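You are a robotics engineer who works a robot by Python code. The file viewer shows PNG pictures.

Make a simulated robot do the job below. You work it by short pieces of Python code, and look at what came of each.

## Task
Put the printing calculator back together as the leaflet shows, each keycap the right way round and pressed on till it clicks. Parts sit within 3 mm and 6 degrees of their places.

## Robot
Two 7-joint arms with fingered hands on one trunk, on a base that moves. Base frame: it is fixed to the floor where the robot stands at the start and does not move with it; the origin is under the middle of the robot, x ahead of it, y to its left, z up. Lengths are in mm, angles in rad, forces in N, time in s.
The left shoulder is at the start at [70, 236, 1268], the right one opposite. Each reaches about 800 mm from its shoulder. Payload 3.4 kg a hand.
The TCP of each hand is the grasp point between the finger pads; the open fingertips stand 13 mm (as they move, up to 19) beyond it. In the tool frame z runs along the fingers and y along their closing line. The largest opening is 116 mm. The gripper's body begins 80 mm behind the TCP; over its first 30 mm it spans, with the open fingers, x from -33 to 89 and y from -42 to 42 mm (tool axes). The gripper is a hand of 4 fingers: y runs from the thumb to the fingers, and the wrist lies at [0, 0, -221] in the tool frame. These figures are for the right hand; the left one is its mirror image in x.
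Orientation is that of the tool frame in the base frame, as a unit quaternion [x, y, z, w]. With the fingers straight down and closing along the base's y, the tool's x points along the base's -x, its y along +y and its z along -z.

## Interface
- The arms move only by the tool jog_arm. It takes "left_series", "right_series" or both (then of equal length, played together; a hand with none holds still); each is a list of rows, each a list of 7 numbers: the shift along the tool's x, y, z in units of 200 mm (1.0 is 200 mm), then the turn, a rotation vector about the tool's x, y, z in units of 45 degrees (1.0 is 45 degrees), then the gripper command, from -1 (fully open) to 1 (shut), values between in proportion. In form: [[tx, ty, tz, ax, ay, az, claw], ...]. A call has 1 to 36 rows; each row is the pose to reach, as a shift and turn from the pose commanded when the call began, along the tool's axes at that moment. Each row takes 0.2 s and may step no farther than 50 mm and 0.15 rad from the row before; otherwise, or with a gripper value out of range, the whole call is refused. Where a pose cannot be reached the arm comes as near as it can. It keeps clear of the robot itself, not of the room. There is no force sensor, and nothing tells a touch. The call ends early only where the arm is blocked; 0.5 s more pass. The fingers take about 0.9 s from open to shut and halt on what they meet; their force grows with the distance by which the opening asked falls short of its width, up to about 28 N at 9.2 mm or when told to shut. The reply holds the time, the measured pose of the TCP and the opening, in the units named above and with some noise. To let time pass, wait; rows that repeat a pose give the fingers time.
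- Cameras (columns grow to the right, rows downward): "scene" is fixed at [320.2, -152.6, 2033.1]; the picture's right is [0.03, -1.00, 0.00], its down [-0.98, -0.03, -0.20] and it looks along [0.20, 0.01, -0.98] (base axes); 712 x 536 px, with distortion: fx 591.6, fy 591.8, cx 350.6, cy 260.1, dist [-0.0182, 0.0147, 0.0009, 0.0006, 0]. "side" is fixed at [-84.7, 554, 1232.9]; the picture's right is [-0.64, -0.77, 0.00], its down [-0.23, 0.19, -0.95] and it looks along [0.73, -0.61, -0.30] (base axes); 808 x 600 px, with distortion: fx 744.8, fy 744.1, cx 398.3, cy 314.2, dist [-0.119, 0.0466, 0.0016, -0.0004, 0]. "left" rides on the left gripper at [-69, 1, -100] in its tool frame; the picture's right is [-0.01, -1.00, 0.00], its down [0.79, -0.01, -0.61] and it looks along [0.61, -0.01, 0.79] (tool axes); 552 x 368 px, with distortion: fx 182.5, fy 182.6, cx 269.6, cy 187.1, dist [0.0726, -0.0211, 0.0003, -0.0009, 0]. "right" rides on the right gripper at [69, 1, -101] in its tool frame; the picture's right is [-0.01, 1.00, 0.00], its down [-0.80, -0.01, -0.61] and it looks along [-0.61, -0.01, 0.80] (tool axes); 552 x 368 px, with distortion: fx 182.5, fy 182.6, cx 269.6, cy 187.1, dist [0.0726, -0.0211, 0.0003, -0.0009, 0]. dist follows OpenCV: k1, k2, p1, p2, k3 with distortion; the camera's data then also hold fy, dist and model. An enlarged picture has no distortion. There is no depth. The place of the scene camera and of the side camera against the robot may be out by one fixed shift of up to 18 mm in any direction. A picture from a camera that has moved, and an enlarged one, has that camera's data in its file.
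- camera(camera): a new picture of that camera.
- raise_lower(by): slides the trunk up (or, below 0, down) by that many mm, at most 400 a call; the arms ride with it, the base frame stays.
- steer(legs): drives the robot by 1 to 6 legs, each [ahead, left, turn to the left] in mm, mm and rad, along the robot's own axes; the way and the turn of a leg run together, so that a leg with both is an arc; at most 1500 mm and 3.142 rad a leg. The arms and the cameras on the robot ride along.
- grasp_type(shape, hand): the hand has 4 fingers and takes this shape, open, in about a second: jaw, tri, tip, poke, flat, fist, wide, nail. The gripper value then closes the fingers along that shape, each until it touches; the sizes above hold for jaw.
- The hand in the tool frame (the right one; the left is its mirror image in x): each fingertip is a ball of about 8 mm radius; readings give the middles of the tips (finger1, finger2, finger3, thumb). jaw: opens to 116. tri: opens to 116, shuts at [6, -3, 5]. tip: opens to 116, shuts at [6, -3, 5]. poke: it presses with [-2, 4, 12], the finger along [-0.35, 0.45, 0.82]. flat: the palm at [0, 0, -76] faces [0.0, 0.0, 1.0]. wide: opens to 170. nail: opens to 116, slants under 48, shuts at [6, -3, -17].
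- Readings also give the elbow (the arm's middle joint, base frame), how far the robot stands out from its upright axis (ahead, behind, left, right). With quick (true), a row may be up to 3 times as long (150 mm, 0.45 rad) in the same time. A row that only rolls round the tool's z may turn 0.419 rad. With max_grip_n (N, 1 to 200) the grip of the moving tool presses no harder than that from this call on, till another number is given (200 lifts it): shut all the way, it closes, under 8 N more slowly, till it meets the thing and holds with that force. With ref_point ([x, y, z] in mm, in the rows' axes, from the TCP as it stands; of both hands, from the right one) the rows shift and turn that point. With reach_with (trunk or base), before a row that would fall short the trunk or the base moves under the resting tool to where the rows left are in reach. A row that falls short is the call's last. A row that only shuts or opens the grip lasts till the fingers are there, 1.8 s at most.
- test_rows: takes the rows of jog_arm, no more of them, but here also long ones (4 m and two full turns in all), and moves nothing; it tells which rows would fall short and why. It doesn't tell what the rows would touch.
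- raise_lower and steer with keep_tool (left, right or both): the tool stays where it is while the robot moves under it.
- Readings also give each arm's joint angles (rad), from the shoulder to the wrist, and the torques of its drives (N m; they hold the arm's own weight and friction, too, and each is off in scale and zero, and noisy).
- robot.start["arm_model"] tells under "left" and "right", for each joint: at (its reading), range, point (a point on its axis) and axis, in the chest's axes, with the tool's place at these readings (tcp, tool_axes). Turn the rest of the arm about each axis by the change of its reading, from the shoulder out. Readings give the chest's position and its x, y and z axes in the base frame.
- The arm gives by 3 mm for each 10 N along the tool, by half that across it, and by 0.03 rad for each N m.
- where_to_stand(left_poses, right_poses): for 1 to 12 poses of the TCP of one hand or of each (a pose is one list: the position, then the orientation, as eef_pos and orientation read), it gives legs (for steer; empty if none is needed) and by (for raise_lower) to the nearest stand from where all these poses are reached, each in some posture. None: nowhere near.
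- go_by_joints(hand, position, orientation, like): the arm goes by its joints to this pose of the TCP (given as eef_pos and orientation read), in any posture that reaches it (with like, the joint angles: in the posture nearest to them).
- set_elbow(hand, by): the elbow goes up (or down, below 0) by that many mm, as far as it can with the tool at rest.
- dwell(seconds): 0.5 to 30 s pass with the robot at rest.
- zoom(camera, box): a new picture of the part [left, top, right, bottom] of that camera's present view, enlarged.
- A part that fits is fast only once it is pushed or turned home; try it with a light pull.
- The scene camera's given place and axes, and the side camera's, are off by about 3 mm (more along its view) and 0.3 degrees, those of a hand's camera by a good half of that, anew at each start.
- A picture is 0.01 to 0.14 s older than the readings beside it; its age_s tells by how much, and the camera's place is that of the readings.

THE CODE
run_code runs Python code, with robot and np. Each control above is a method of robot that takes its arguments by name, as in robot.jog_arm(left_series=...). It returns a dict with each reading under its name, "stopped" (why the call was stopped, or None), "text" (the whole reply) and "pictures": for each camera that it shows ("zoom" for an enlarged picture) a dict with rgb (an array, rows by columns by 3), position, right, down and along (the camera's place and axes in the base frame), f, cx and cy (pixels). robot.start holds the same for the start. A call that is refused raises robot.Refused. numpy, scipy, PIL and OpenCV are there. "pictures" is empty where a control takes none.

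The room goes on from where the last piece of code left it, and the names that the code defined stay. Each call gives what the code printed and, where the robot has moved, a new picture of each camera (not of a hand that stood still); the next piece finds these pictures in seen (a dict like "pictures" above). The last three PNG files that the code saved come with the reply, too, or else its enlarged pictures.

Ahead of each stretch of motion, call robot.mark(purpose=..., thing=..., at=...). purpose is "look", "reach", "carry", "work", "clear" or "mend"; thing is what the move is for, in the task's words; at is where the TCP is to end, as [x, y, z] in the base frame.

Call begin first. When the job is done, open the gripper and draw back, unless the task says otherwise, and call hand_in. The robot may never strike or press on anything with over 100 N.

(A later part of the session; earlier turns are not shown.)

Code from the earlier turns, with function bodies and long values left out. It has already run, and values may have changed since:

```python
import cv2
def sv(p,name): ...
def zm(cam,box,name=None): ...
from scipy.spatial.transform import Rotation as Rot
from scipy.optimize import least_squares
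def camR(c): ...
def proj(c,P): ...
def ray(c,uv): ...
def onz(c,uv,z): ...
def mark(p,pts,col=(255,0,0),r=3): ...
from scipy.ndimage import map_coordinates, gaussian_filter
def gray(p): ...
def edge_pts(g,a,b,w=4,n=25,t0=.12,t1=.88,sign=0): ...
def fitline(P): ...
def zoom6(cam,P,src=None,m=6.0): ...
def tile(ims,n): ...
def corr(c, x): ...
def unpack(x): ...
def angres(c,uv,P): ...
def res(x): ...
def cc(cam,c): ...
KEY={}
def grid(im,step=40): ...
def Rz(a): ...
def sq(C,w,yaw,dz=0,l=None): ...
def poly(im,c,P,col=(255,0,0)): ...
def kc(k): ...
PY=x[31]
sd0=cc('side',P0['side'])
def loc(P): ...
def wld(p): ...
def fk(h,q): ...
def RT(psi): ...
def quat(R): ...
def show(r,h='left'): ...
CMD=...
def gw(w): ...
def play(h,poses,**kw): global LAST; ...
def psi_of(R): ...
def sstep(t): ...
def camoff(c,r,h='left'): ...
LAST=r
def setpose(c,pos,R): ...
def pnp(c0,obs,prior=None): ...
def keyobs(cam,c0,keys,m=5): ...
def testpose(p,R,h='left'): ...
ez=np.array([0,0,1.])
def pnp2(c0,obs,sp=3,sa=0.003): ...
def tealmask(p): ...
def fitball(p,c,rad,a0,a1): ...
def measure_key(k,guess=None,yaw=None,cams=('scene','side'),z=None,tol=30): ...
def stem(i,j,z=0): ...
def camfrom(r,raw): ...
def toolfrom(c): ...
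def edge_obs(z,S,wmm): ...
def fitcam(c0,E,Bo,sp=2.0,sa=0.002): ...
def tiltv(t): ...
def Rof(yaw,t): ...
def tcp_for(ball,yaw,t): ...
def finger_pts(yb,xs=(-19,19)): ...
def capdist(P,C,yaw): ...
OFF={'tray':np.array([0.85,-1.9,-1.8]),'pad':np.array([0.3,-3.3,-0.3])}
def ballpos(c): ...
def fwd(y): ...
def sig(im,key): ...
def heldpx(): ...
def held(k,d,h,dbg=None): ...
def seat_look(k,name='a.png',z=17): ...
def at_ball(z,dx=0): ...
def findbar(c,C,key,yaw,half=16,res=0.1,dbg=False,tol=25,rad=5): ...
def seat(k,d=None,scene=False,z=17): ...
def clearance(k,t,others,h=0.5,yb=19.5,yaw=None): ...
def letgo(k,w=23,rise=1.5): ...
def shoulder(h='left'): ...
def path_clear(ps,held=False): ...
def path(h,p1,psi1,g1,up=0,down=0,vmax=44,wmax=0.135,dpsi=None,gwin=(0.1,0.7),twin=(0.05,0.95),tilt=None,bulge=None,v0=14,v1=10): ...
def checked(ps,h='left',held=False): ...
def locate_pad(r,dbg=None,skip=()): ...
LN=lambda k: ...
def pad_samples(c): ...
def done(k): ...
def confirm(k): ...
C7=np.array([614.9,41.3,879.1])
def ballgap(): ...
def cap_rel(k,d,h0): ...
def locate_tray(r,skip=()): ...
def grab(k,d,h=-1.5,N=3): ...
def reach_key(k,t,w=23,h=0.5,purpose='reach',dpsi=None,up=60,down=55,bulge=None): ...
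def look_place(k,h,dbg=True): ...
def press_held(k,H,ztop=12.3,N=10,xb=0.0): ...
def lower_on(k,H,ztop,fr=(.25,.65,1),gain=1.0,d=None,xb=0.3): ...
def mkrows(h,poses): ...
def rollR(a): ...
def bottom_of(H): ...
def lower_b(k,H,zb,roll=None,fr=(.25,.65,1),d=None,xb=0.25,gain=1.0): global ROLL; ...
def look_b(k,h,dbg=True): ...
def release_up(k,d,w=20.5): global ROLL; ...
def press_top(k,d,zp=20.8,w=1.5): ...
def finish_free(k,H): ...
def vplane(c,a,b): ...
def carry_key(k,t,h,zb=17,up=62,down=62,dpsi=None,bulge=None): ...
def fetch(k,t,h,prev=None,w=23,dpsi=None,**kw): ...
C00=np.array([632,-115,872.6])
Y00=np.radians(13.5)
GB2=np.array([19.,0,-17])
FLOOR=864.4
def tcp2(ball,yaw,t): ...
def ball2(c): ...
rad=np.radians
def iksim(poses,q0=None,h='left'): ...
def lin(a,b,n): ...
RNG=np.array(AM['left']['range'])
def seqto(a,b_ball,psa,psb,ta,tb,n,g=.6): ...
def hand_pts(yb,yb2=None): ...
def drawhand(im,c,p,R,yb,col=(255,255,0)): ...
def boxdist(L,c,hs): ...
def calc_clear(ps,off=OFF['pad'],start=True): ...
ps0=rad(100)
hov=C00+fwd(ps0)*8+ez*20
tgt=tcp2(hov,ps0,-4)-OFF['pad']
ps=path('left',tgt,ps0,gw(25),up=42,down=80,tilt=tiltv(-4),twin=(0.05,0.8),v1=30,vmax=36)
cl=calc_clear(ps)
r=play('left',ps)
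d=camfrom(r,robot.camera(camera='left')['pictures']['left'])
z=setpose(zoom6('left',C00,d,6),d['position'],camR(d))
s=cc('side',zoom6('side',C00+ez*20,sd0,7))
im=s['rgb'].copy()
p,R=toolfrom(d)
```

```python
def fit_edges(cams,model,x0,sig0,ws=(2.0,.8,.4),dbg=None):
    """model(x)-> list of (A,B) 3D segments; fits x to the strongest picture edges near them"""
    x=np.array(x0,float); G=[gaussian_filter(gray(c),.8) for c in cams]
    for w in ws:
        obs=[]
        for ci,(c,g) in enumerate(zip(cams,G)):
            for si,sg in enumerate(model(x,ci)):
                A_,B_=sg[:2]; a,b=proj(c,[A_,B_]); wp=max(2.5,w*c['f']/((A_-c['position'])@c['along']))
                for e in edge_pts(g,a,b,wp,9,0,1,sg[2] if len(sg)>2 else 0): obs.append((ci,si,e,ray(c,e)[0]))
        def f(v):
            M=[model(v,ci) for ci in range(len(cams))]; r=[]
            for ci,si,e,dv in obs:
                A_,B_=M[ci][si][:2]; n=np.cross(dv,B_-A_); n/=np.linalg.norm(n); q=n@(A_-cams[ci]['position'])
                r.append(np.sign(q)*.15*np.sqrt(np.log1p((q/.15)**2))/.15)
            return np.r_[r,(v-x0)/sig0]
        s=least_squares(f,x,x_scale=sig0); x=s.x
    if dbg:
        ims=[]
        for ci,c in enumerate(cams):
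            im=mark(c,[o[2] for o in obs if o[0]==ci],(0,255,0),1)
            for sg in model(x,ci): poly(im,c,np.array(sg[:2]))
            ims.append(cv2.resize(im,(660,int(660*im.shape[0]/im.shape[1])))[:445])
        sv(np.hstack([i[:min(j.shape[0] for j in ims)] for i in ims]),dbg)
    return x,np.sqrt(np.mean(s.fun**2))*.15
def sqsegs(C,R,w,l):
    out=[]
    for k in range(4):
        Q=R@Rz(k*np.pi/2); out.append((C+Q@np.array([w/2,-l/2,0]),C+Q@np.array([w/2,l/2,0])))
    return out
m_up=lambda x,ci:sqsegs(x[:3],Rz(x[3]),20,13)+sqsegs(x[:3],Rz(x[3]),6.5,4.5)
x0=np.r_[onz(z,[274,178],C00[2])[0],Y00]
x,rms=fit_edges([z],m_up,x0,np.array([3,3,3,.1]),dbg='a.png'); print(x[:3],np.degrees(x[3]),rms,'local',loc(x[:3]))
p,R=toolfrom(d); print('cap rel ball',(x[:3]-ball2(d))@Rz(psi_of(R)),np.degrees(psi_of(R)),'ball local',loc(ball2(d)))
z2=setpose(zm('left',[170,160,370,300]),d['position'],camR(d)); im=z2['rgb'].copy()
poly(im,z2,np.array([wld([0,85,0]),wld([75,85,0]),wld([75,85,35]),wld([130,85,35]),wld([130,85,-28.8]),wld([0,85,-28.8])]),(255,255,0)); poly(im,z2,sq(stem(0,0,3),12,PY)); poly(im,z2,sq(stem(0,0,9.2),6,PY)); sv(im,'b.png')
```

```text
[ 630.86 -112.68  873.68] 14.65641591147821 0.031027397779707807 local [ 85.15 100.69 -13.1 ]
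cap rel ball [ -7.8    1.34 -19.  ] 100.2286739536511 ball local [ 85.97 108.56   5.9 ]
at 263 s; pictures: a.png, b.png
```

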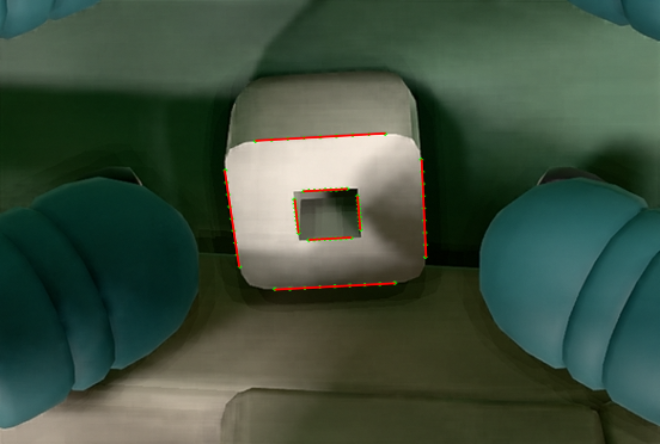

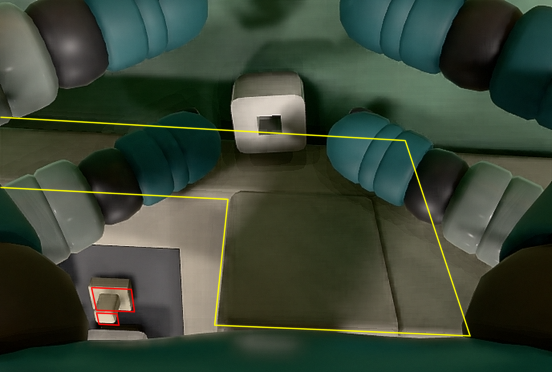

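```python
c=CMD['left']; y1=rad(101); arm=c['R']@GB2
goal=x[:3]+fwd(rad(104))*4.5-ez*3.0; dl=goal-ball2(d); Q=Rz(y1-psi_of(c['R']))
ps=[(c['p']+dl*[1,1,f]+arm-Q@arm,Q@c['R'],c['g']) for f in(.12,.5,.88,1)]
print(calc_clear(ps).T)
r=play('left',ps); d=camfrom(r,robot.camera(camera='left')['pictures']['left'])
def look_up(C,yaw,d,dbg='a.png',sz=3):
    z=setpose(zoom6('left',C,d,5),d['position'],camR(d))
    x,rms=fit_edges([z],m_up,np.r_[C,yaw],np.array([3,3,sz,.1]),dbg=dbg); p,R=toolfrom(d)
    print('face',x[:3],'yaw %.1f rms %.2f'%(np.degrees(x[3]),rms),'rel ball',(x[:3]-ball2(d))@Rz(psi_of(R))); return x
x=look_up(x[:3],x[3],d); print(r['left_fingertips'])
s=cc('side',zoom6('side',C00+ez*10,sd0,10)); sv(s,'b.png')
```

```text
[[6.8 5.7 4.7 4.3]
 [8.3 6.7 4.1 2.6]]
face [ 629.58 -113.03  873.72] yaw 14.6 rms 0.03 rel ball [-3.24 -0.66  2.52]
[[-18.9, 21.2, -16.8], [19.0, 20.1, -18.0], [18.8, -19.8, -16.5], [-18.5, -20.4, -17.5]]
at 265 s; pictures: scene, left, side, a.png, b.png
```

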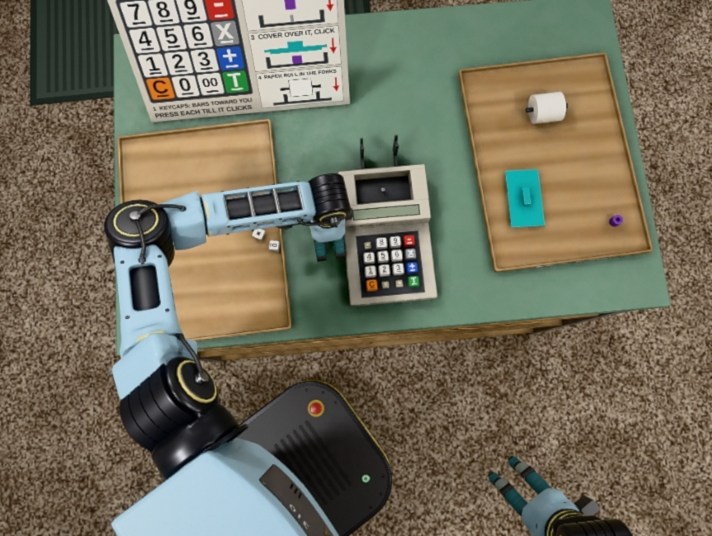

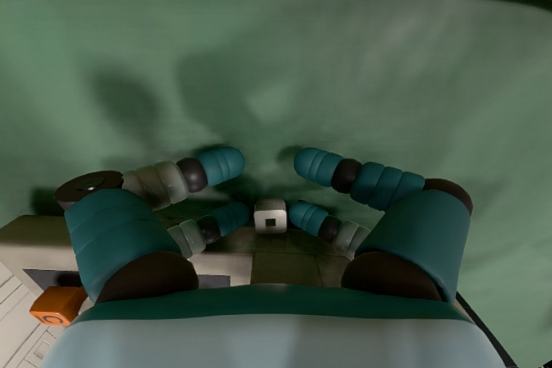

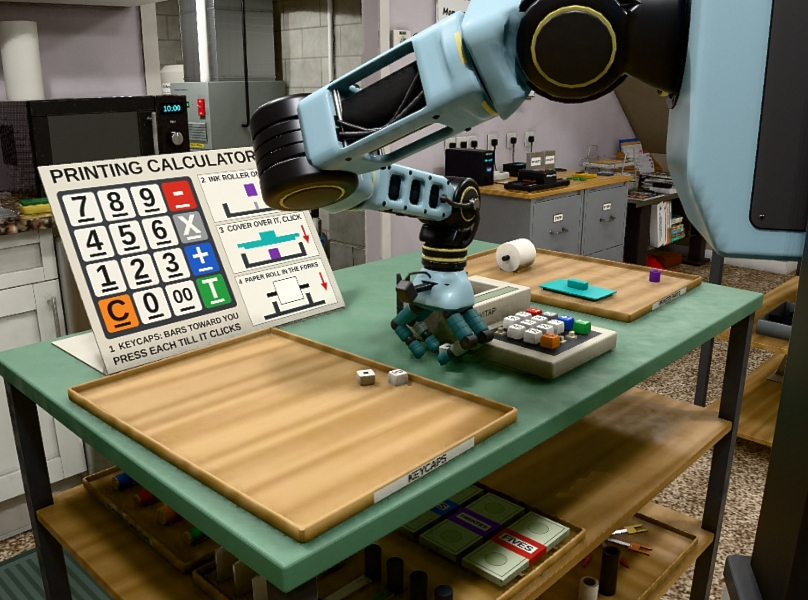

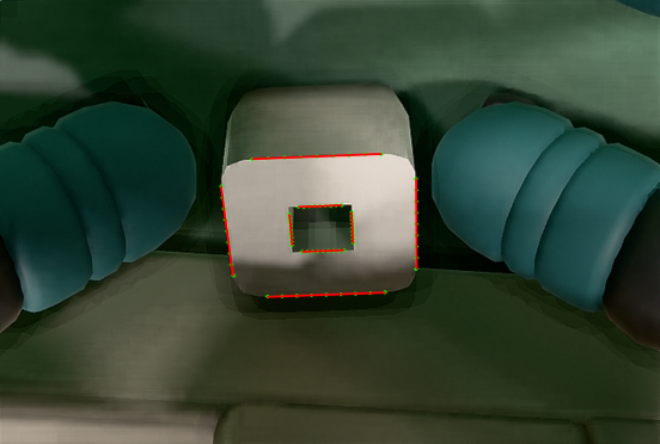

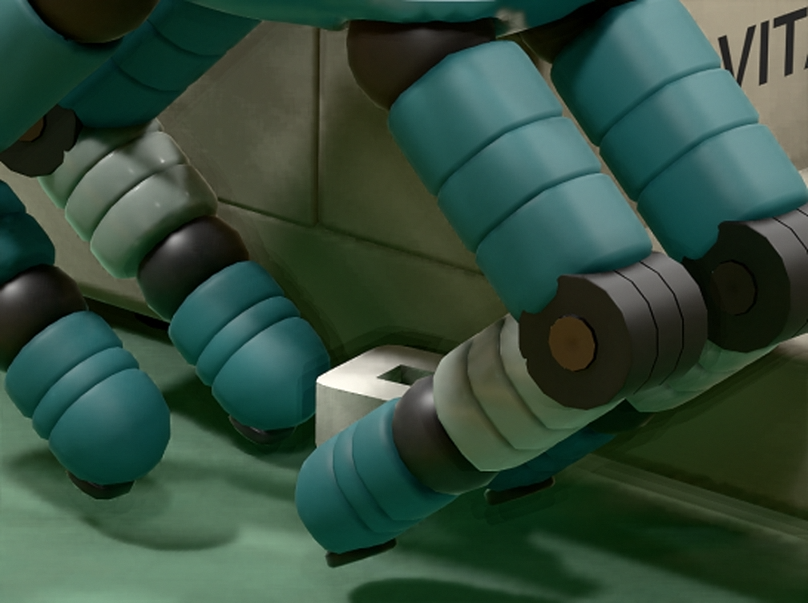

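```python
c=CMD['left']; GH=gw(9)
p1=c['p']+Rz(y1)@np.array([0,-.4,-.5])
r=play('left',[(p1,c['R'],c['g']),(p1,c['R'],GH)],max_grip_n=4); print(r['time_s'],r['left_width'],r['left_fingertips'])
d=camfrom(r,robot.camera(camera='left')['pictures']['left']); x=look_up(x[:3],x[3],d)
```

```text
266.1 12.5 [[-18.4, 12.4, -19.0], [18.8, 16.4, -17.5], [19.3, -16.0, -17.8], [-19.5, -11.6, -18.6]]
face [ 630.69 -113.82  873.06] yaw 13.1 rms 0.06 rel ball [-4.21  0.04  2.85]
at 266 s; pictures: scene, left, side, a.png
```

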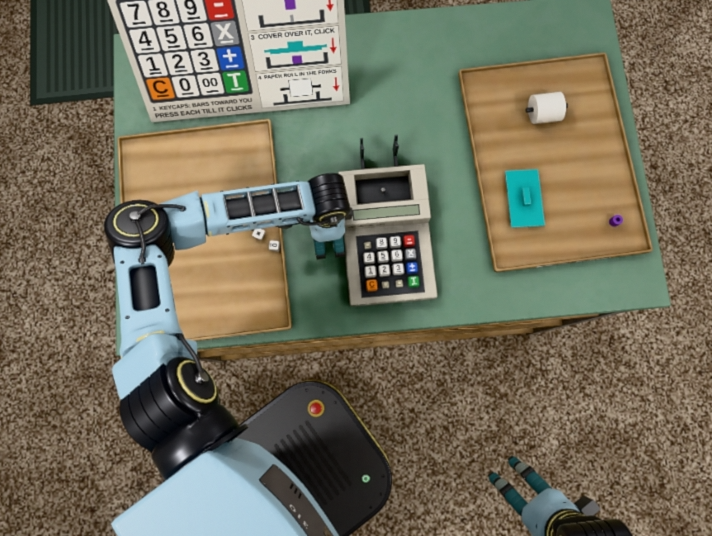

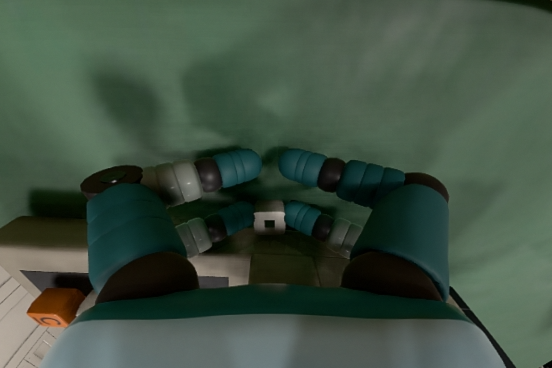

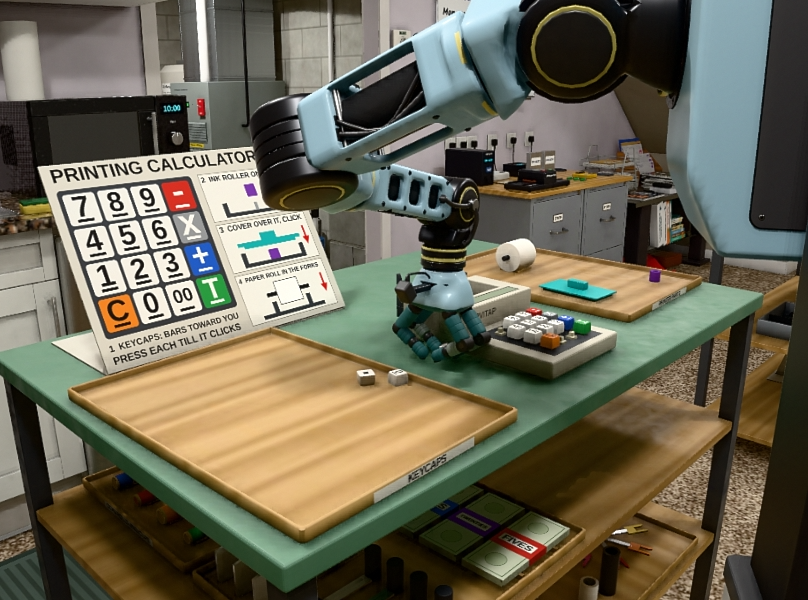

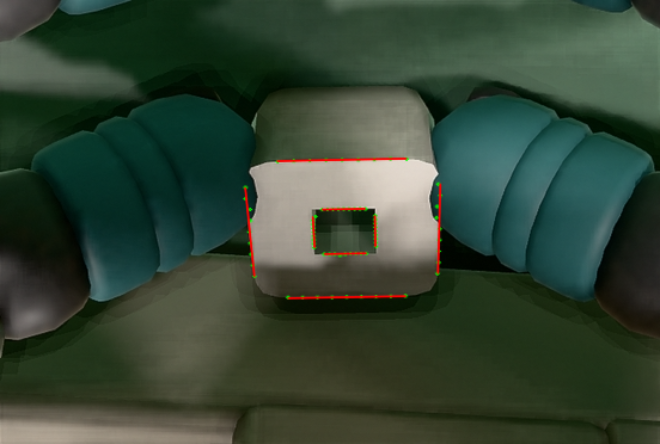

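```python
def arm_clear(ps):
    w=99
    for p,R,g in ps:
        P=p+np.outer(np.linspace(-123,-270,8),R[:,2]); w=min(w,(boxdist(loc(P),[110,0,10],[140,85,40])-48).min())
    return round(w,1)
def low(ps,off=OFF['tray']):
    out=[]
    for p,R,g in ps:
        F=hand_pts(8+29*(1-g)); out.append(round(float(((p+off+F[:,:3]@R.T)[:,2]-F[:,3]).min()-FLOOR),1))
    return out
FS=np.array([690.,145,FLOOR]); PF=rad(60)
tgt=tcp2(FS+ez*19.5,PF,-66)-OFF['tray']
c=CMD['left']; c0=dict(c)
pre=[(c['p']+fwd(y1)*a+ez*b,c['R'],GH) for a,b in((.5,4),(3,12))]
CMD['left']=dict(p=pre[-1][0],R=c['R'],g=GH)
ps=path('left',tgt,PF,GH,up=50,down=35,tilt=tiltv(-66),twin=(0.22,0.93),v0=4,v1=8,vmax=32,bulge=0); CMD['left']=c0
ps=pre+ps[1:]
print(len(ps),calc_clear(ps).T,arm_clear(ps)); print(low(ps)); print([(p+R@GB2).round() for p,R,g in ps])
print(robot.test_rows(left_series=mkrows('left',ps))['text'].split('\n')[0])
```

```text
17 [[ 4.4  6.1 10.  20.3 40.  62.3 74.1 85.  95.8 99.  99.  99.  99.  99.  99.  99.  99. ]
 [ 3.8  7.8 12.6 26.9 50.5 72.3 89.  99.  99.  99.  99.  99.  99.  99.  99.  99.  99. ]] 7.6
[-1.2, 6.8, 26.6, 40.5, 47.0, 48.2, 48.6, 48.3, 47.5, 46.4, 44.9, 43.0, 40.5, 36.6, 29.8, 16.5, 11.4]
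[array([ 628., -107.,  875.]), array([ 628., -105.,  883.]), array([ 629., -102.,  902.]), array([635., -82., 916.]), array([642., -57., 923.]), array([647., -39., 924.]), array([651., -20., 925.]), array([656.,  -1., 924.]), array([660.,  19., 923.]), array([664.,  39., 922.]), array([669.,  60., 920.]), array([673.,  81., 918.]), array([678., 102., 915.]), array([683., 124., 911.]), array([687., 142., 904.]), array([688., 146., 890.]), array([688., 146., 885.])]
every row is in reach
at 266 s; pictures: scene, side
```

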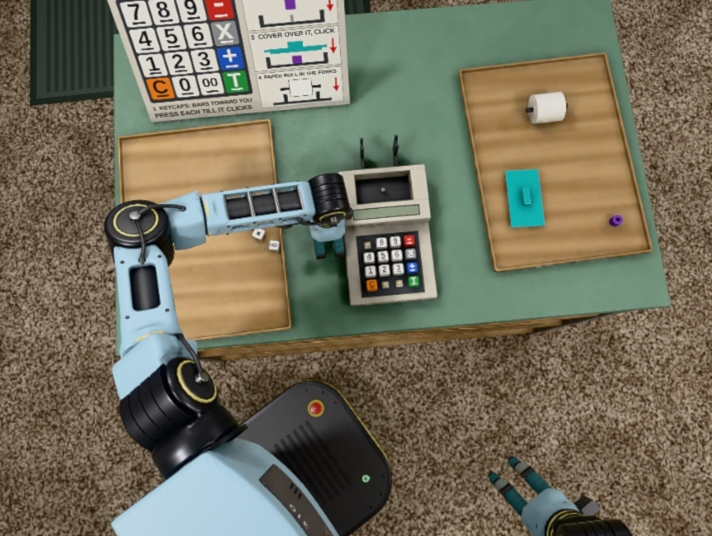

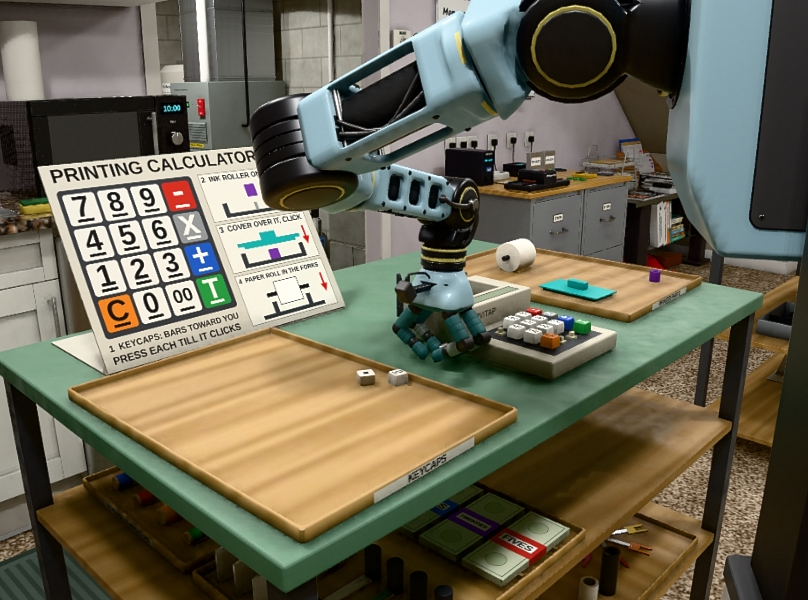

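```python
CMD['left']=dict(p=pre[-1][0],R=c['R'],g=GH)
ps=path('left',tgt,PF,GH,up=40,down=30,tilt=tiltv(-66),twin=(0.18,0.95),v0=4,v1=6,vmax=30,bulge=0); CMD['left']=c0
ps=pre+ps[1:]; print(len(ps),low(ps),arm_clear(ps[3:]))
assert robot.test_rows(left_series=mkrows('left',ps))['text'].startswith('every')
robot.mark(purpose='mend',thing='keycap 00: turn it over in the tray',at=[float(a) for a in tgt])
r=play('left',ps); print(r['time_s'],r['left_eef_pos'],CMD['left']['p'],r['left_joint angles'],r['left_fingertips'],r['left_elbow'])
d=camfrom(r,robot.camera(camera='left')['pictures']['left']); b=ball2(d); print('ball',b-FS)
sv(zm('left',[215,175,325,255]),'a.png')
s=cc('side',zoom6('side',b,sd0,9)); im=s['rgb'].copy(); p,R=toolfrom(d); sv(im,'c.png'); drawhand(im,s,p,R,16); sv(im,'b.png')
```

```text
16 [-1.2, 6.8, 25.3, 35.8, 39.6, 40.8, 41.2, 41.0, 40.4, 39.4, 38.1, 36.2, 33.3, 27.6, 16.4, 11.4] 53.5
270.2 [701.2, 165.3, 895.9] [700.13 166.64 895.84] [0.286, 1.344, -1.065, 1.712, -2.672, 1.831, 1.012] [[-18.4, 12.4, -19.0], [18.8, 16.4, -17.5], [19.3, -16.0, -17.8], [-19.5, -11.6, -18.6]] [526.3, 207.3, 1189.9]
ball [-0.38  0.14 21.05]
at 270 s; pictures: scene, left, side, a.png, c.png, b.png
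```

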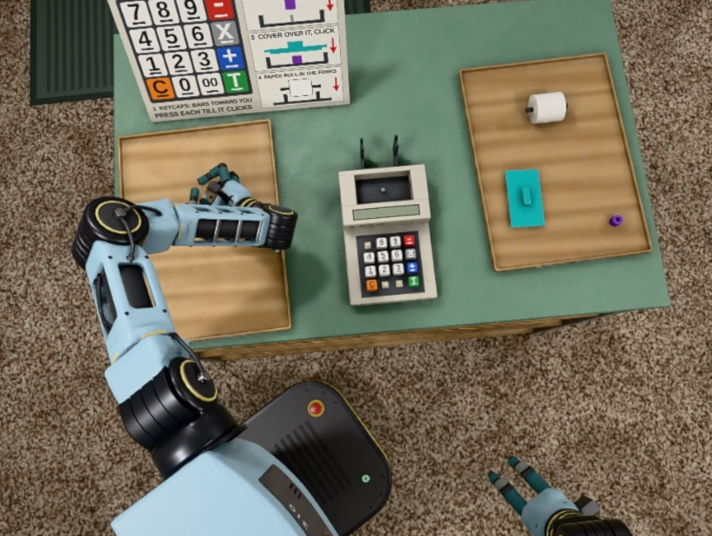

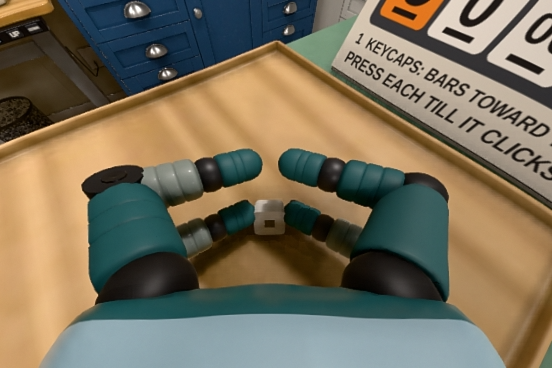

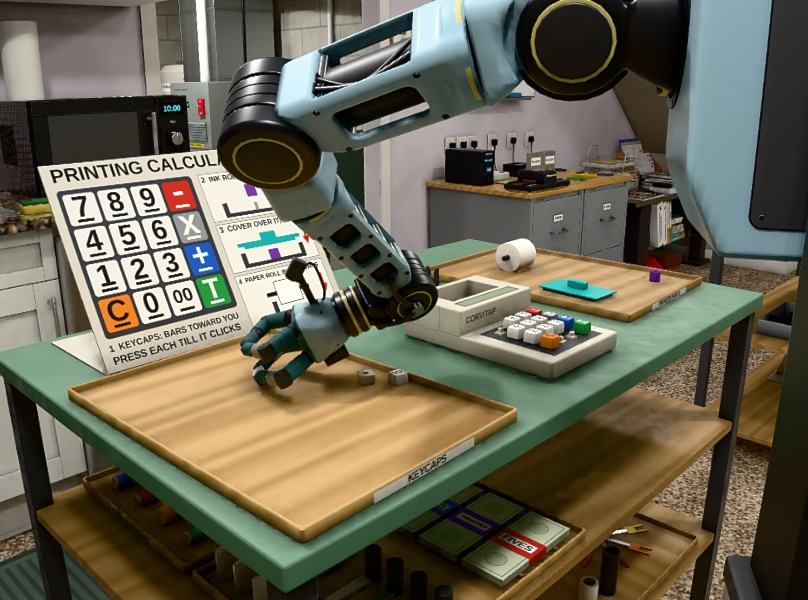

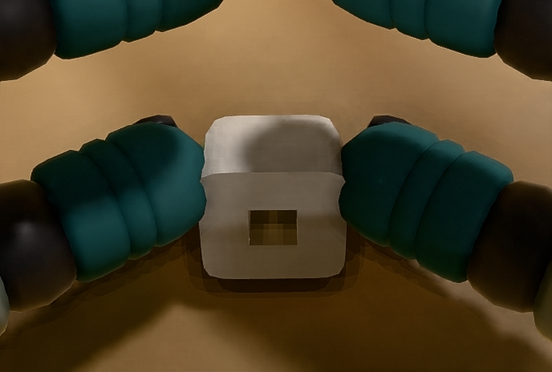

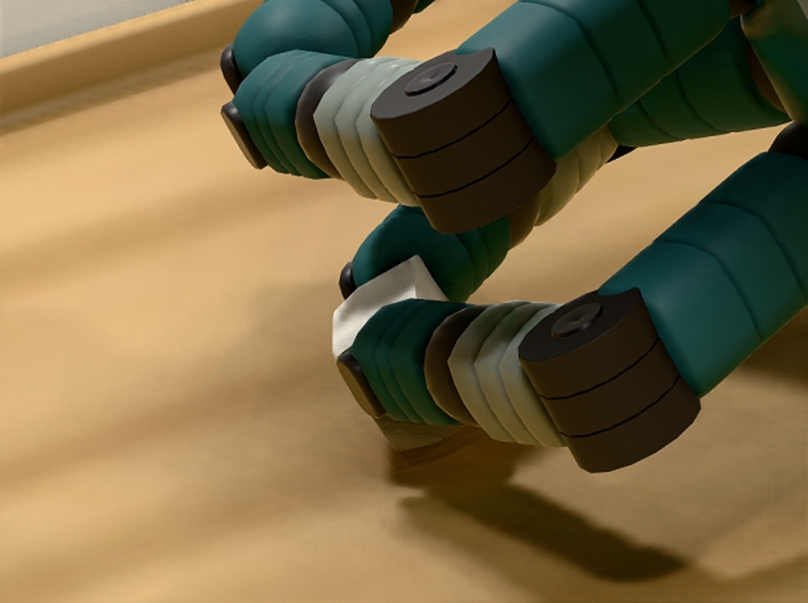

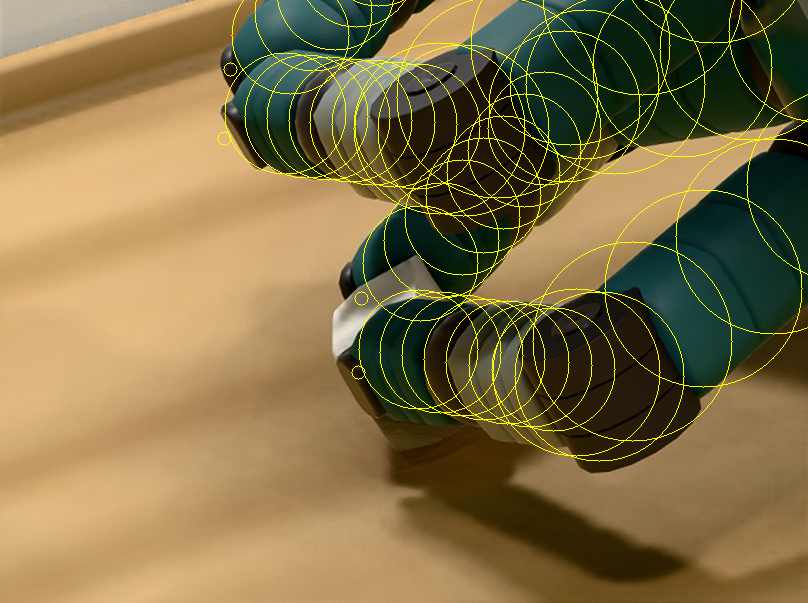

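```python
def tilt_rows(b0,b1,yaw,t0,t1,g,zmid=None,wmax=7.6):
    """lean the hand about the far pair's fingertips, which go from b0 to b1 (commanded frame)"""
    n=int(np.ceil(abs(t1-t0)/wmax))+1; v=np.r_[.45,np.ones(n-2),.55]; S=np.cumsum(v)/v.sum(); out=[]
    for s in S:
        b=b0+(b1-b0)*s+ez*(0 if zmid is None else zmid(s)); t=t0+(t1-t0)*s
        out.append((tcp2(b,yaw,t),Rof(yaw,t),g))
    return out
cb=lambda:CMD['left']['p']+CMD['left']['R']@GB2
c=CMD['left']; b0=cb()-ez*2.7; p0=c['p']-ez*2.7; GO=gw(26)
ps=[(p0,c['R'],GH),(p0,c['R'],GO),(p0,c['R'],GO)]+tilt_rows(b0,b0-fwd(PF)*4-ez*2.5,PF,-66,-4,GO)
print(low(ps)); assert robot.test_rows(left_series=mkrows('left',ps))['text'].startswith('every')
r=play('left',ps); print(r['time_s'],r['left_eef_pos'],CMD['left']['p'],r['left_fingertips'])
d=camfrom(r,robot.camera(camera='left')['pictures']['left']); b=ball2(d); print('ball',b-FS)
z=setpose(zm('left',[215,175,325,255]),d['position'],camR(d)); sv(z,'a.png')
s=cc('side',zoom6('side',b,sd0,9)); sv(s,'b.png')
```

```text
[8.7, 8.7, 8.7, 8.6, 8.0, 7.2, 6.4, 5.7, 5.2, 4.8, 4.6, 4.4, 4.4]
273.9 [696.6, 158.1, 864.5] [696.57 160.48 864.57] [[-19.3, 21.5, -17.3], [18.6, 20.4, -16.7], [18.5, -20.7, -17.5], [-19.1, -20.5, -18.1]]
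ball [-3.54 -4.37 15.66]
at 274 s; pictures: scene, left, side, a.png, b.png
```

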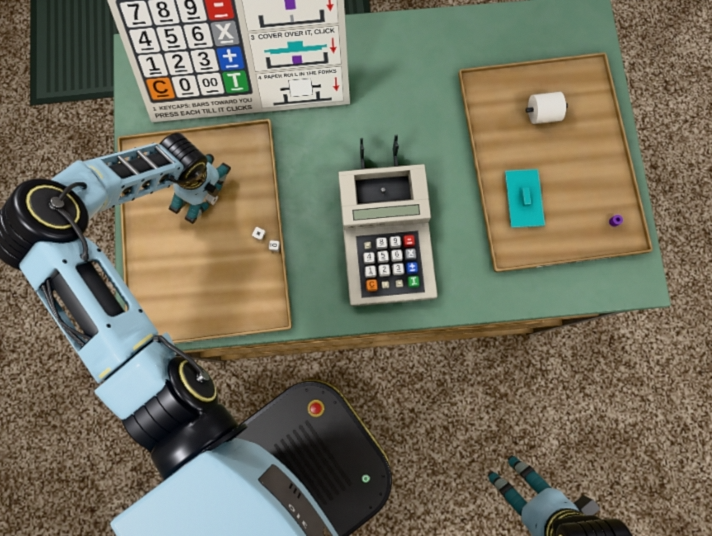

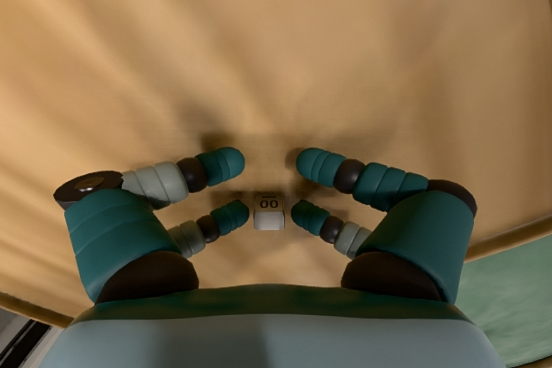

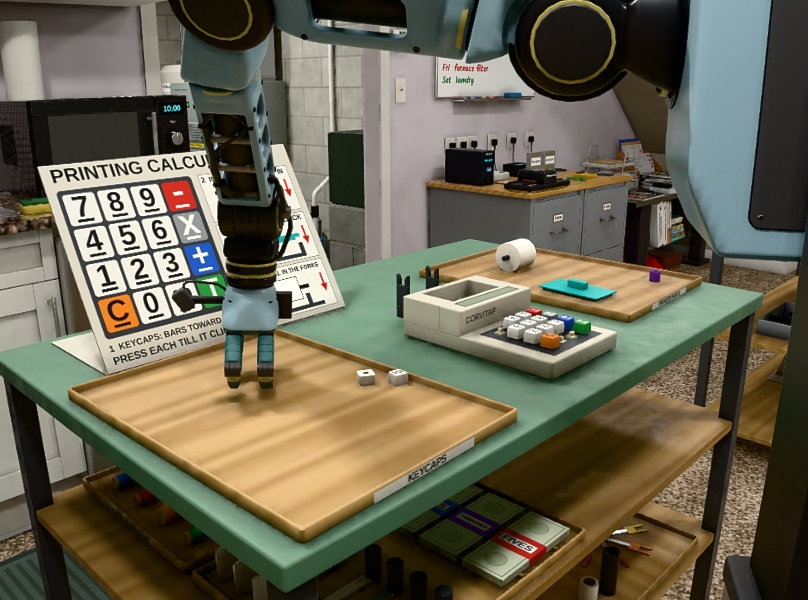

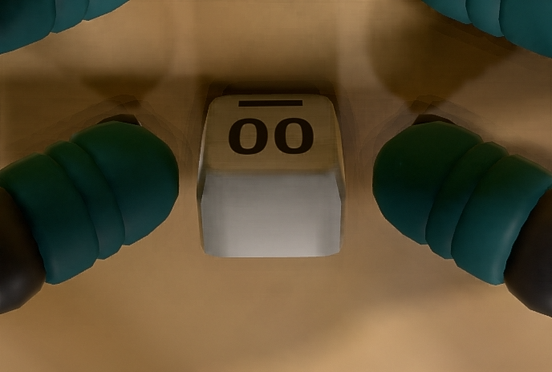

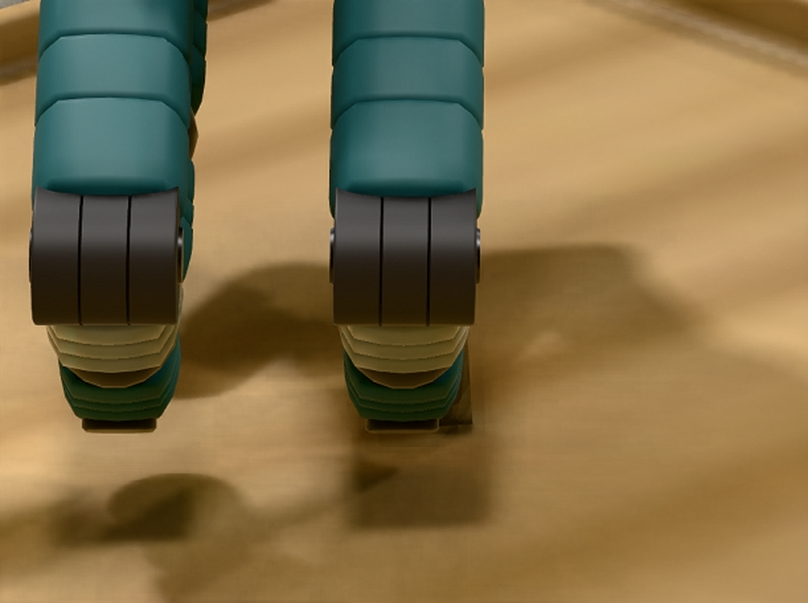

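```python
def m_side(x,ci):
    C=x[:3]; R=Rz(x[3]); P=lambda *a:C+R@np.array(a,float)   # C: middle of the socket face; x forward to the legend
    return [(P(0,-6,10),P(0,6,10)),(P(1,10,7.5),P(8,10,7.5)),(P(1,-10,7.5),P(8,-10,7.5)),(P(14.5,-5,8.5),P(14.5,5,8.5))]
def look_side(d,guess,yaw):
    z=setpose(zm('left',[215,175,325,255]),d['position'],camR(d)); p,R=toolfrom(d)
    x,rms=fit_edges([z],m_side,np.r_[guess,yaw],np.array([3,3,1.0,.1]),ws=(2,.8,.5),dbg='a.png')
    print('socket face centre',x[:3]-[0,0,FLOOR],'yaw %.1f rms %.2f'%(np.degrees(x[3]),rms),'rel ball',(x[:3]-ball2(d))@Rz(psi_of(R))); return x
g0=onz(z,[271,257],FLOOR+21)[0]-ez*10; print((g0-b)@Rz(PF))
xs=look_side(d,g0,PF); print(r['left_joint angles'],r['left_elbow'])
```

```text
[-7.15  0.28 -4.66]
socket face centre [681.04 132.22   8.13] yaw 60.9 rms 0.13 rel ball [-9.99  0.47 -7.53]
[0.304, 1.826, -1.199, 1.635, -1.379, 0.71, 0.199] [509.6, 245.1, 1313.9]
at 274 s; pictures: a.png
```

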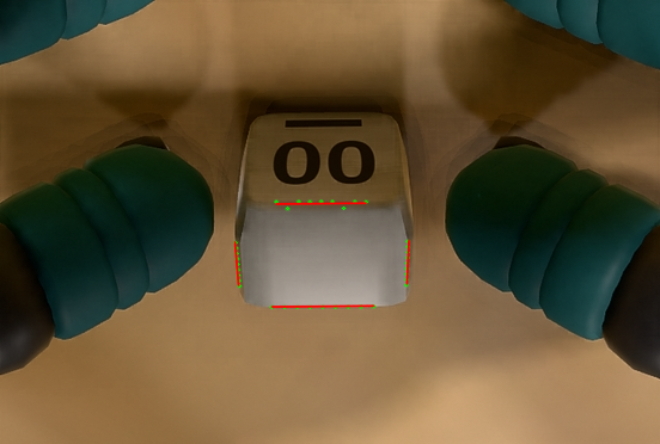

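```python
c=CMD['left']; sh=Rz(PF)@np.array([-2.8,.4,0]); p1=c['p']+sh; b0=cb()+sh
ps=[(p1,c['R'],GO),(p1,c['R'],GH)]
r=play('left',ps,max_grip_n=4); T=np.array(r['left_fingertips']); print(T); assert 30<T[1,1]-T[2,1]<37
c=CMD['left']
ps=[(c['p']+ez*2.5,c['R'],GH)]+tilt_rows(b0+ez*2.5,b0-ez*0.8,PF,-4,-66,GH,zmid=lambda s:4*np.sin(np.pi*s)**1.0)
print(low(ps)); tx=robot.test_rows(left_series=mkrows('left',ps))['text']; assert tx.startswith('every'),tx
r=play('left',ps); print(r['time_s'],r['left_eef_pos'],CMD['left']['p'],r['left_fingertips'],r['left_joint angles'],r['left_elbow'])
d=camfrom(r,robot.camera(camera='left')['pictures']['left']); b=ball2(d); print('ball',b-FS)
z=setpose(zm('left',[215,175,325,255]),d['position'],camR(d)); sv(z,'a.png')
s=cc('side',zoom6('side',b,sd0,12)); sv(s,'b.png')
```

```text
[[-19.   13.4 -18.8]
 [ 19.   15.8 -17.9]
 [ 19.  -17.8 -17.5]
 [-19.2 -14.6 -18.3]]
[6.9, 7.3, 8.0, 8.7, 9.2, 9.3, 9.1, 8.5, 7.7, 6.4, 5.4]
282.1 [697.1, 158.9, 889.7] [696.38 160.95 889.84] [[-19.0, 13.4, -18.8], [19.0, 15.8, -17.9], [19.0, -17.8, -17.5], [-19.2, -14.6, -18.3]] [0.223, 1.306, -0.99, 1.705, -2.707, 1.852, 1.0] [522.4, 205.0, 1181.0]
ball [-4.52 -6.28 14.92]
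at 283 s; pictures: scene, left, side, a.png, b.png
```

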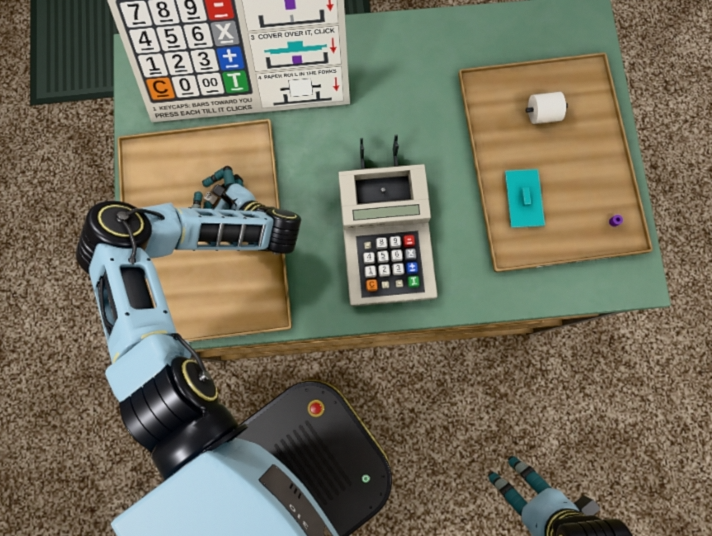

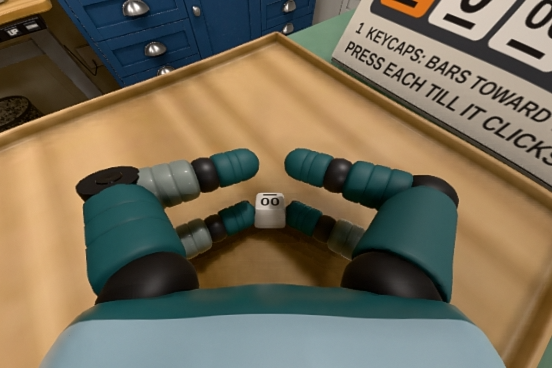

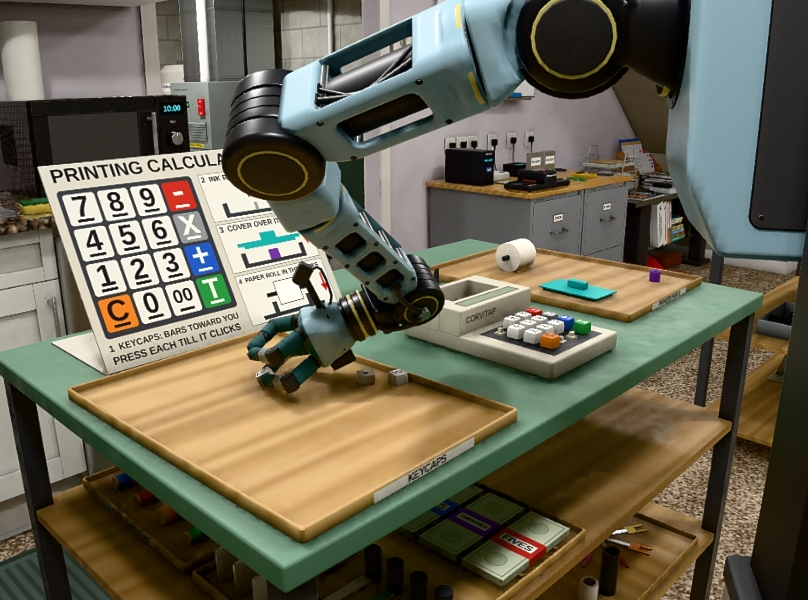

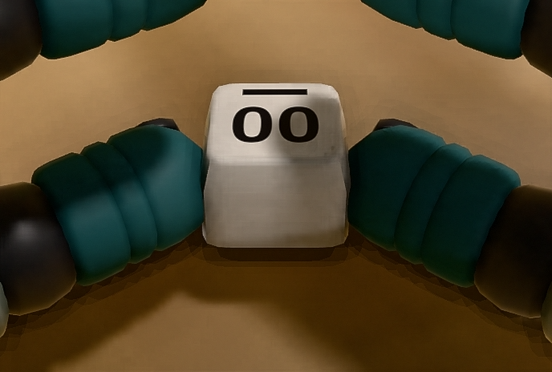

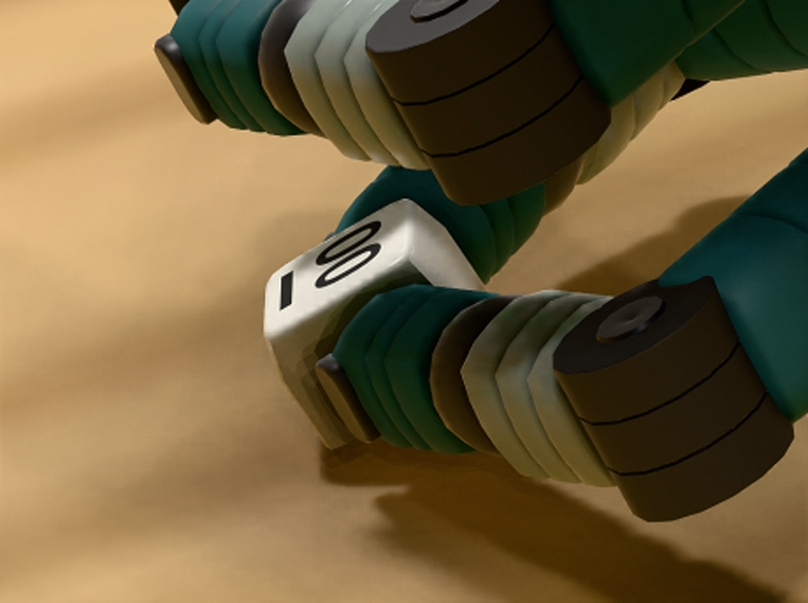

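```python
c=CMD['left']; p0=c['p']-ez*2.0
r=play('left',[(p0,c['R'],GH),(p0,c['R'],GO),(p0,c['R'],GO)])
d=camfrom(r,robot.camera(camera='left')['pictures']['left']); b=ball2(d)
sv(zm('left',[215,175,325,255]),'a.png'); s=cc('side',zoom6('side',b,sd0,12)); sv(s,'b.png')
Y7=rad(67)
for F in ([600,150],[610,165],[640,215],[625,95],[620,130]):
    A=(tcp2(C7+[0,0,20],Y7,-4),Rof(Y7,-4),GO); B=(tcp2(C7+[0,0,-3],Y7,-4),Rof(Y7,-4),GO)
    S1=seqto(A,[*F,FLOOR+17],67,62,-4,-66,6); S2=seqto(S1[-1],[*F,FLOOR+14],62,62,-66,-4,3); S3=seqto(S2[-1],[*F,FLOOR+14],62,62,-4,-66,3)
    ps=[A,B,A]+S1+S2+S3; tx=robot.test_rows(left_series=mkrows('left',ps))['text'].split('\n')[0]
    c=CMD['left']; o=iksim(lin((c['p'],c['R'],0),A,8)+S1+S2+S3); Q=np.array([a[0] for a in o]); mg=np.minimum(Q-RNG[:,0],RNG[:,1]-Q).min(0)
    print(F,tx[:110],mg.round(2))
```

```text
[600, 150] every row is in reach [ 0.98  0.54  1.4   0.4   0.14 -0.01  1.71]
[610, 165] every row is in reach [0.94 0.54 1.37 0.43 0.16 0.05 1.71]
[640, 215] every row is in reach [0.86 0.55 1.2  0.47 0.23 0.23 1.72]
[625, 95] every row is in reach [ 1.13  0.67  1.55  0.48  0.06 -0.09  1.87]
[620, 130] every row is in reach [ 1.03  0.6   1.45  0.46  0.11 -0.02  1.81]
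at 286 s; pictures: scene, left, side, a.png, b.png
```

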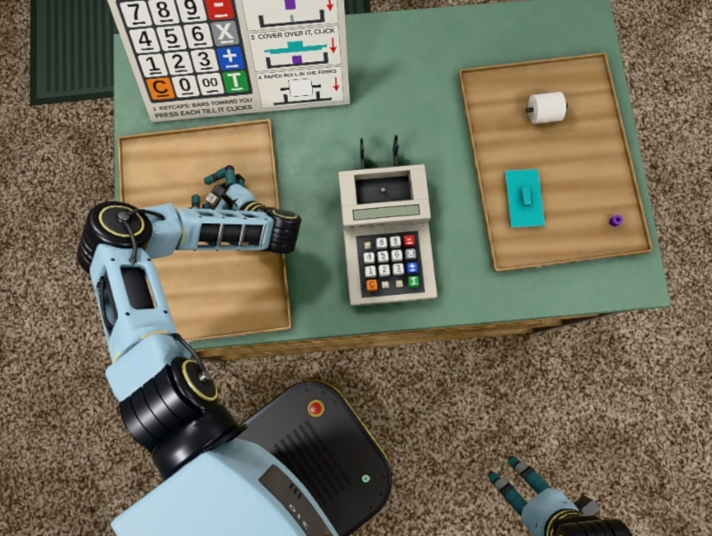

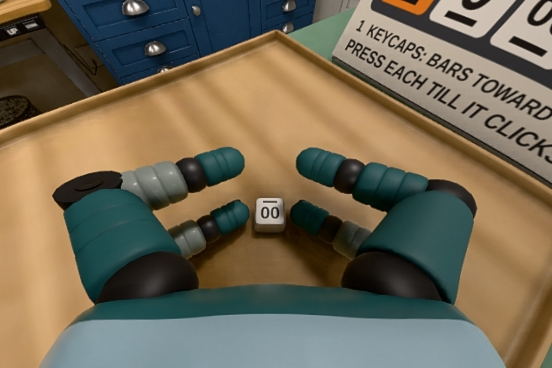

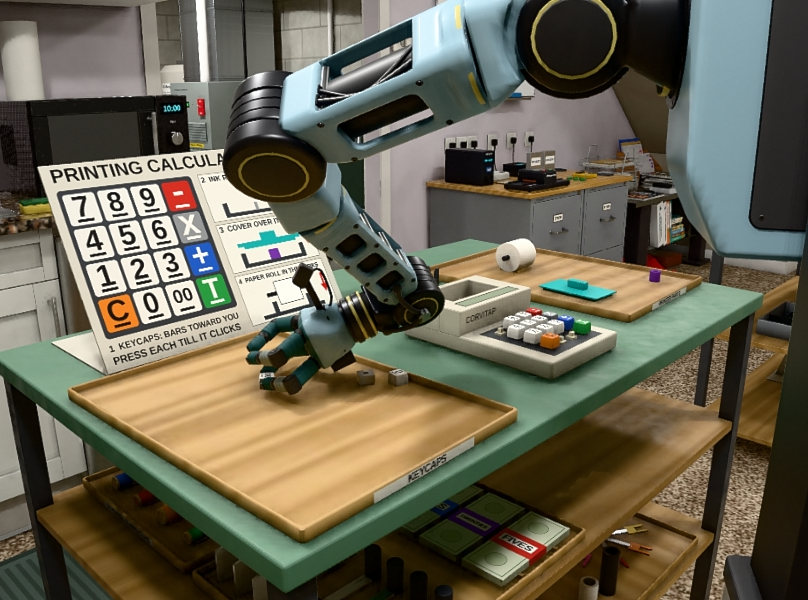

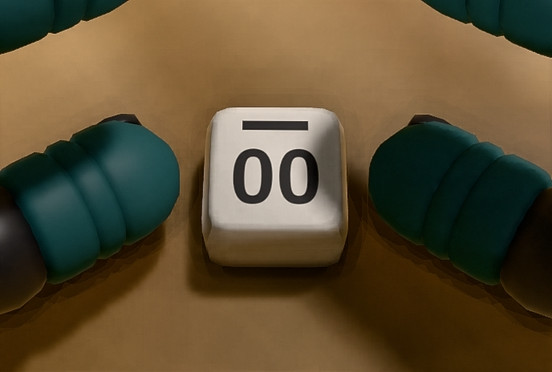

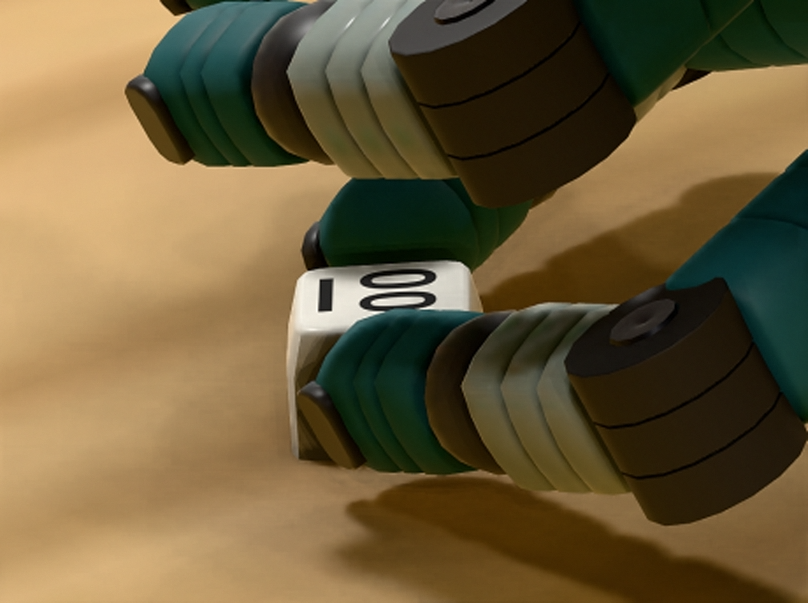

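```python
KEY['00']=dict(bar=b*[1,1,0]+ez*879.1+fwd(PF)*7,yaw=PF-np.pi)
z=setpose(zm('left',[215,175,325,255]),d['position'],camR(d)); o=findbar(z,kc('00'),'00',KEY['00']['yaw'],rad=7); print(o)
KEY['00']=dict(bar=o[0],yaw=o[1])
def caps_clear(ps,caps,off=OFF['tray']):
    seq=[(CMD['left']['p'],CMD['left']['R'],CMD['left']['g'])]+list(ps); out=[]
    for (pa,Ra,ga),(pb,Rb,gb) in zip(seq[:-1],seq[1:]):
        w=99
        for s in(.33,.66,1):
            p=pa+(pb-pa)*s+off; R=Rot.from_rotvec(Rot.from_matrix(Rb@Ra.T).as_rotvec()*s).as_matrix()@Ra
            F=hand_pts(8+29*(1-gb)); P=p+F[:,:3]@R.T
            for C,y in caps: w=min(w,(capdist(P,C,y)-F[:,3]).min())
        out.append(round(float(w),1))
    return out
K=lambda k:(kc(k),KEY[k]['yaw'])
tgt=tcp2(C7+fwd(Y7)*4+ez*16,Y7,-4)-OFF['tray']
ps=path('left',tgt,Y7,gw(25),up=32,down=35,tilt=tiltv(-4),twin=(0.1,0.9),v0=10,v1=6,bulge=0)
print(len(ps),low(ps),caps_clear(ps,[K('00')]),caps_clear(ps,[K('0'),(C7,Y7)]))
assert min(caps_clear(ps,[K('00'),K('0'),(C7,Y7)]))>1.5
tx=robot.test_rows(left_series=mkrows('left',ps))['text']; assert tx.startswith('every'),tx
robot.mark(purpose='mend',thing='keycap 7 (fallen, upside down)',at=[float(a) for a in tgt-ez*19])
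r=play('left',ps); print(r['time_s'],r['left_joint angles'],r['left_elbow'])
d=camfrom(r,robot.camera(camera='left')['pictures']['left']); x=look_up(C7+[0,0,1],Y7,d)
print(measure_key('00'))
```

```text
(array([689.46, 145.89, 879.1 ]), np.float64(-2.0968746882775235), np.float64(9.148882483771017), np.float64(1.3749379532091557))
12 [10.6, 23.9, 31.0, 35.4, 38.7, 41.2, 43.0, 44.0, 43.2, 39.4, 28.0, 20.8] [3.4, 6.4, 14.9, 21.1, 33.3, 46.1, 53.4, 56.9, 61.2, 66.0, 65.8, 63.6] [30.8, 40.3, 52.4, 59.0, 63.9, 53.3, 44.0, 36.1, 30.0, 26.2, 16.2, 10.9]
288.7 [0.284, 1.826, -1.04, 1.997, -1.705, 0.846, 0.841] [515.2, 240.9, 1318.2]
face [615.76  41.36 880.1 ] yaw 67.8 rms 0.02 rel ball [ -3.02  -0.14 -17.13]
scene None
side (array([690.08, 145.27, 879.1 ]), np.float64(-120.4))
[({'position': array([ -74.03,  554.18, 1225.45]), 'right': array([-0.64, -0.77, -0.  ]), 'down': array([-0.23,  0.19, -0.95]), 'along': array([ 0.74, -0.61, -0.3 ]), 'f': 4426.8, 'cx': 1196.3, 'cy': -63.4, 'age_s': 0.035, 'rgb': array([[[219, 211, 190],
        [212, 204, 185],
        [147, 140, 126],
        ...,
        [ 42,  84,  81],
        [ 40,  82,  79],
        [ 40,  82,  79]],

       [[218, 210, 188],
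        [223, 215, 196],
        [205, 198, 182],
        ...,
        [ 42,  84,  81],
        [ 40,  83,  80],
        [ 38,  81,  78]],

       [[215, 207, 186],
        [217, 208, 188],
        [222, 213, 196],
        ...,
        [ 41,  83,  80],
        [ 39,  81,  78],
        [ 38,  81,  78]],

       ...,

       [[208, 164, 105],
        [207, 164, 105],
        [209, 166, 108],
        ...,
        [201, 158, 101],
        [200, 157, 100],
        [201, 158, 101]],

       [[209, 166, 107],
        [206, 164, 104],
        [208, 166, 106],
        ...,
        [201, 158, 101],
        [199, 156,  99],
        [199, 155,  99]],

       [[207, 165, 105],
        [209, 167, 107],
        [208, 166, 106],
        ...,
        [201, 157, 100],
        [201, 156, 101],
        [200, 155, 101]]], shape=(603, 808, 3), dtype=uint8)}, (array([690.08, 145.27, 879.1 ]), np.float64(-2.100662248441777), np.float64(8.824039327519149), np.float64(1.2945613619868312)))]
at 289 s; pictures: scene, left, side, a.png
```

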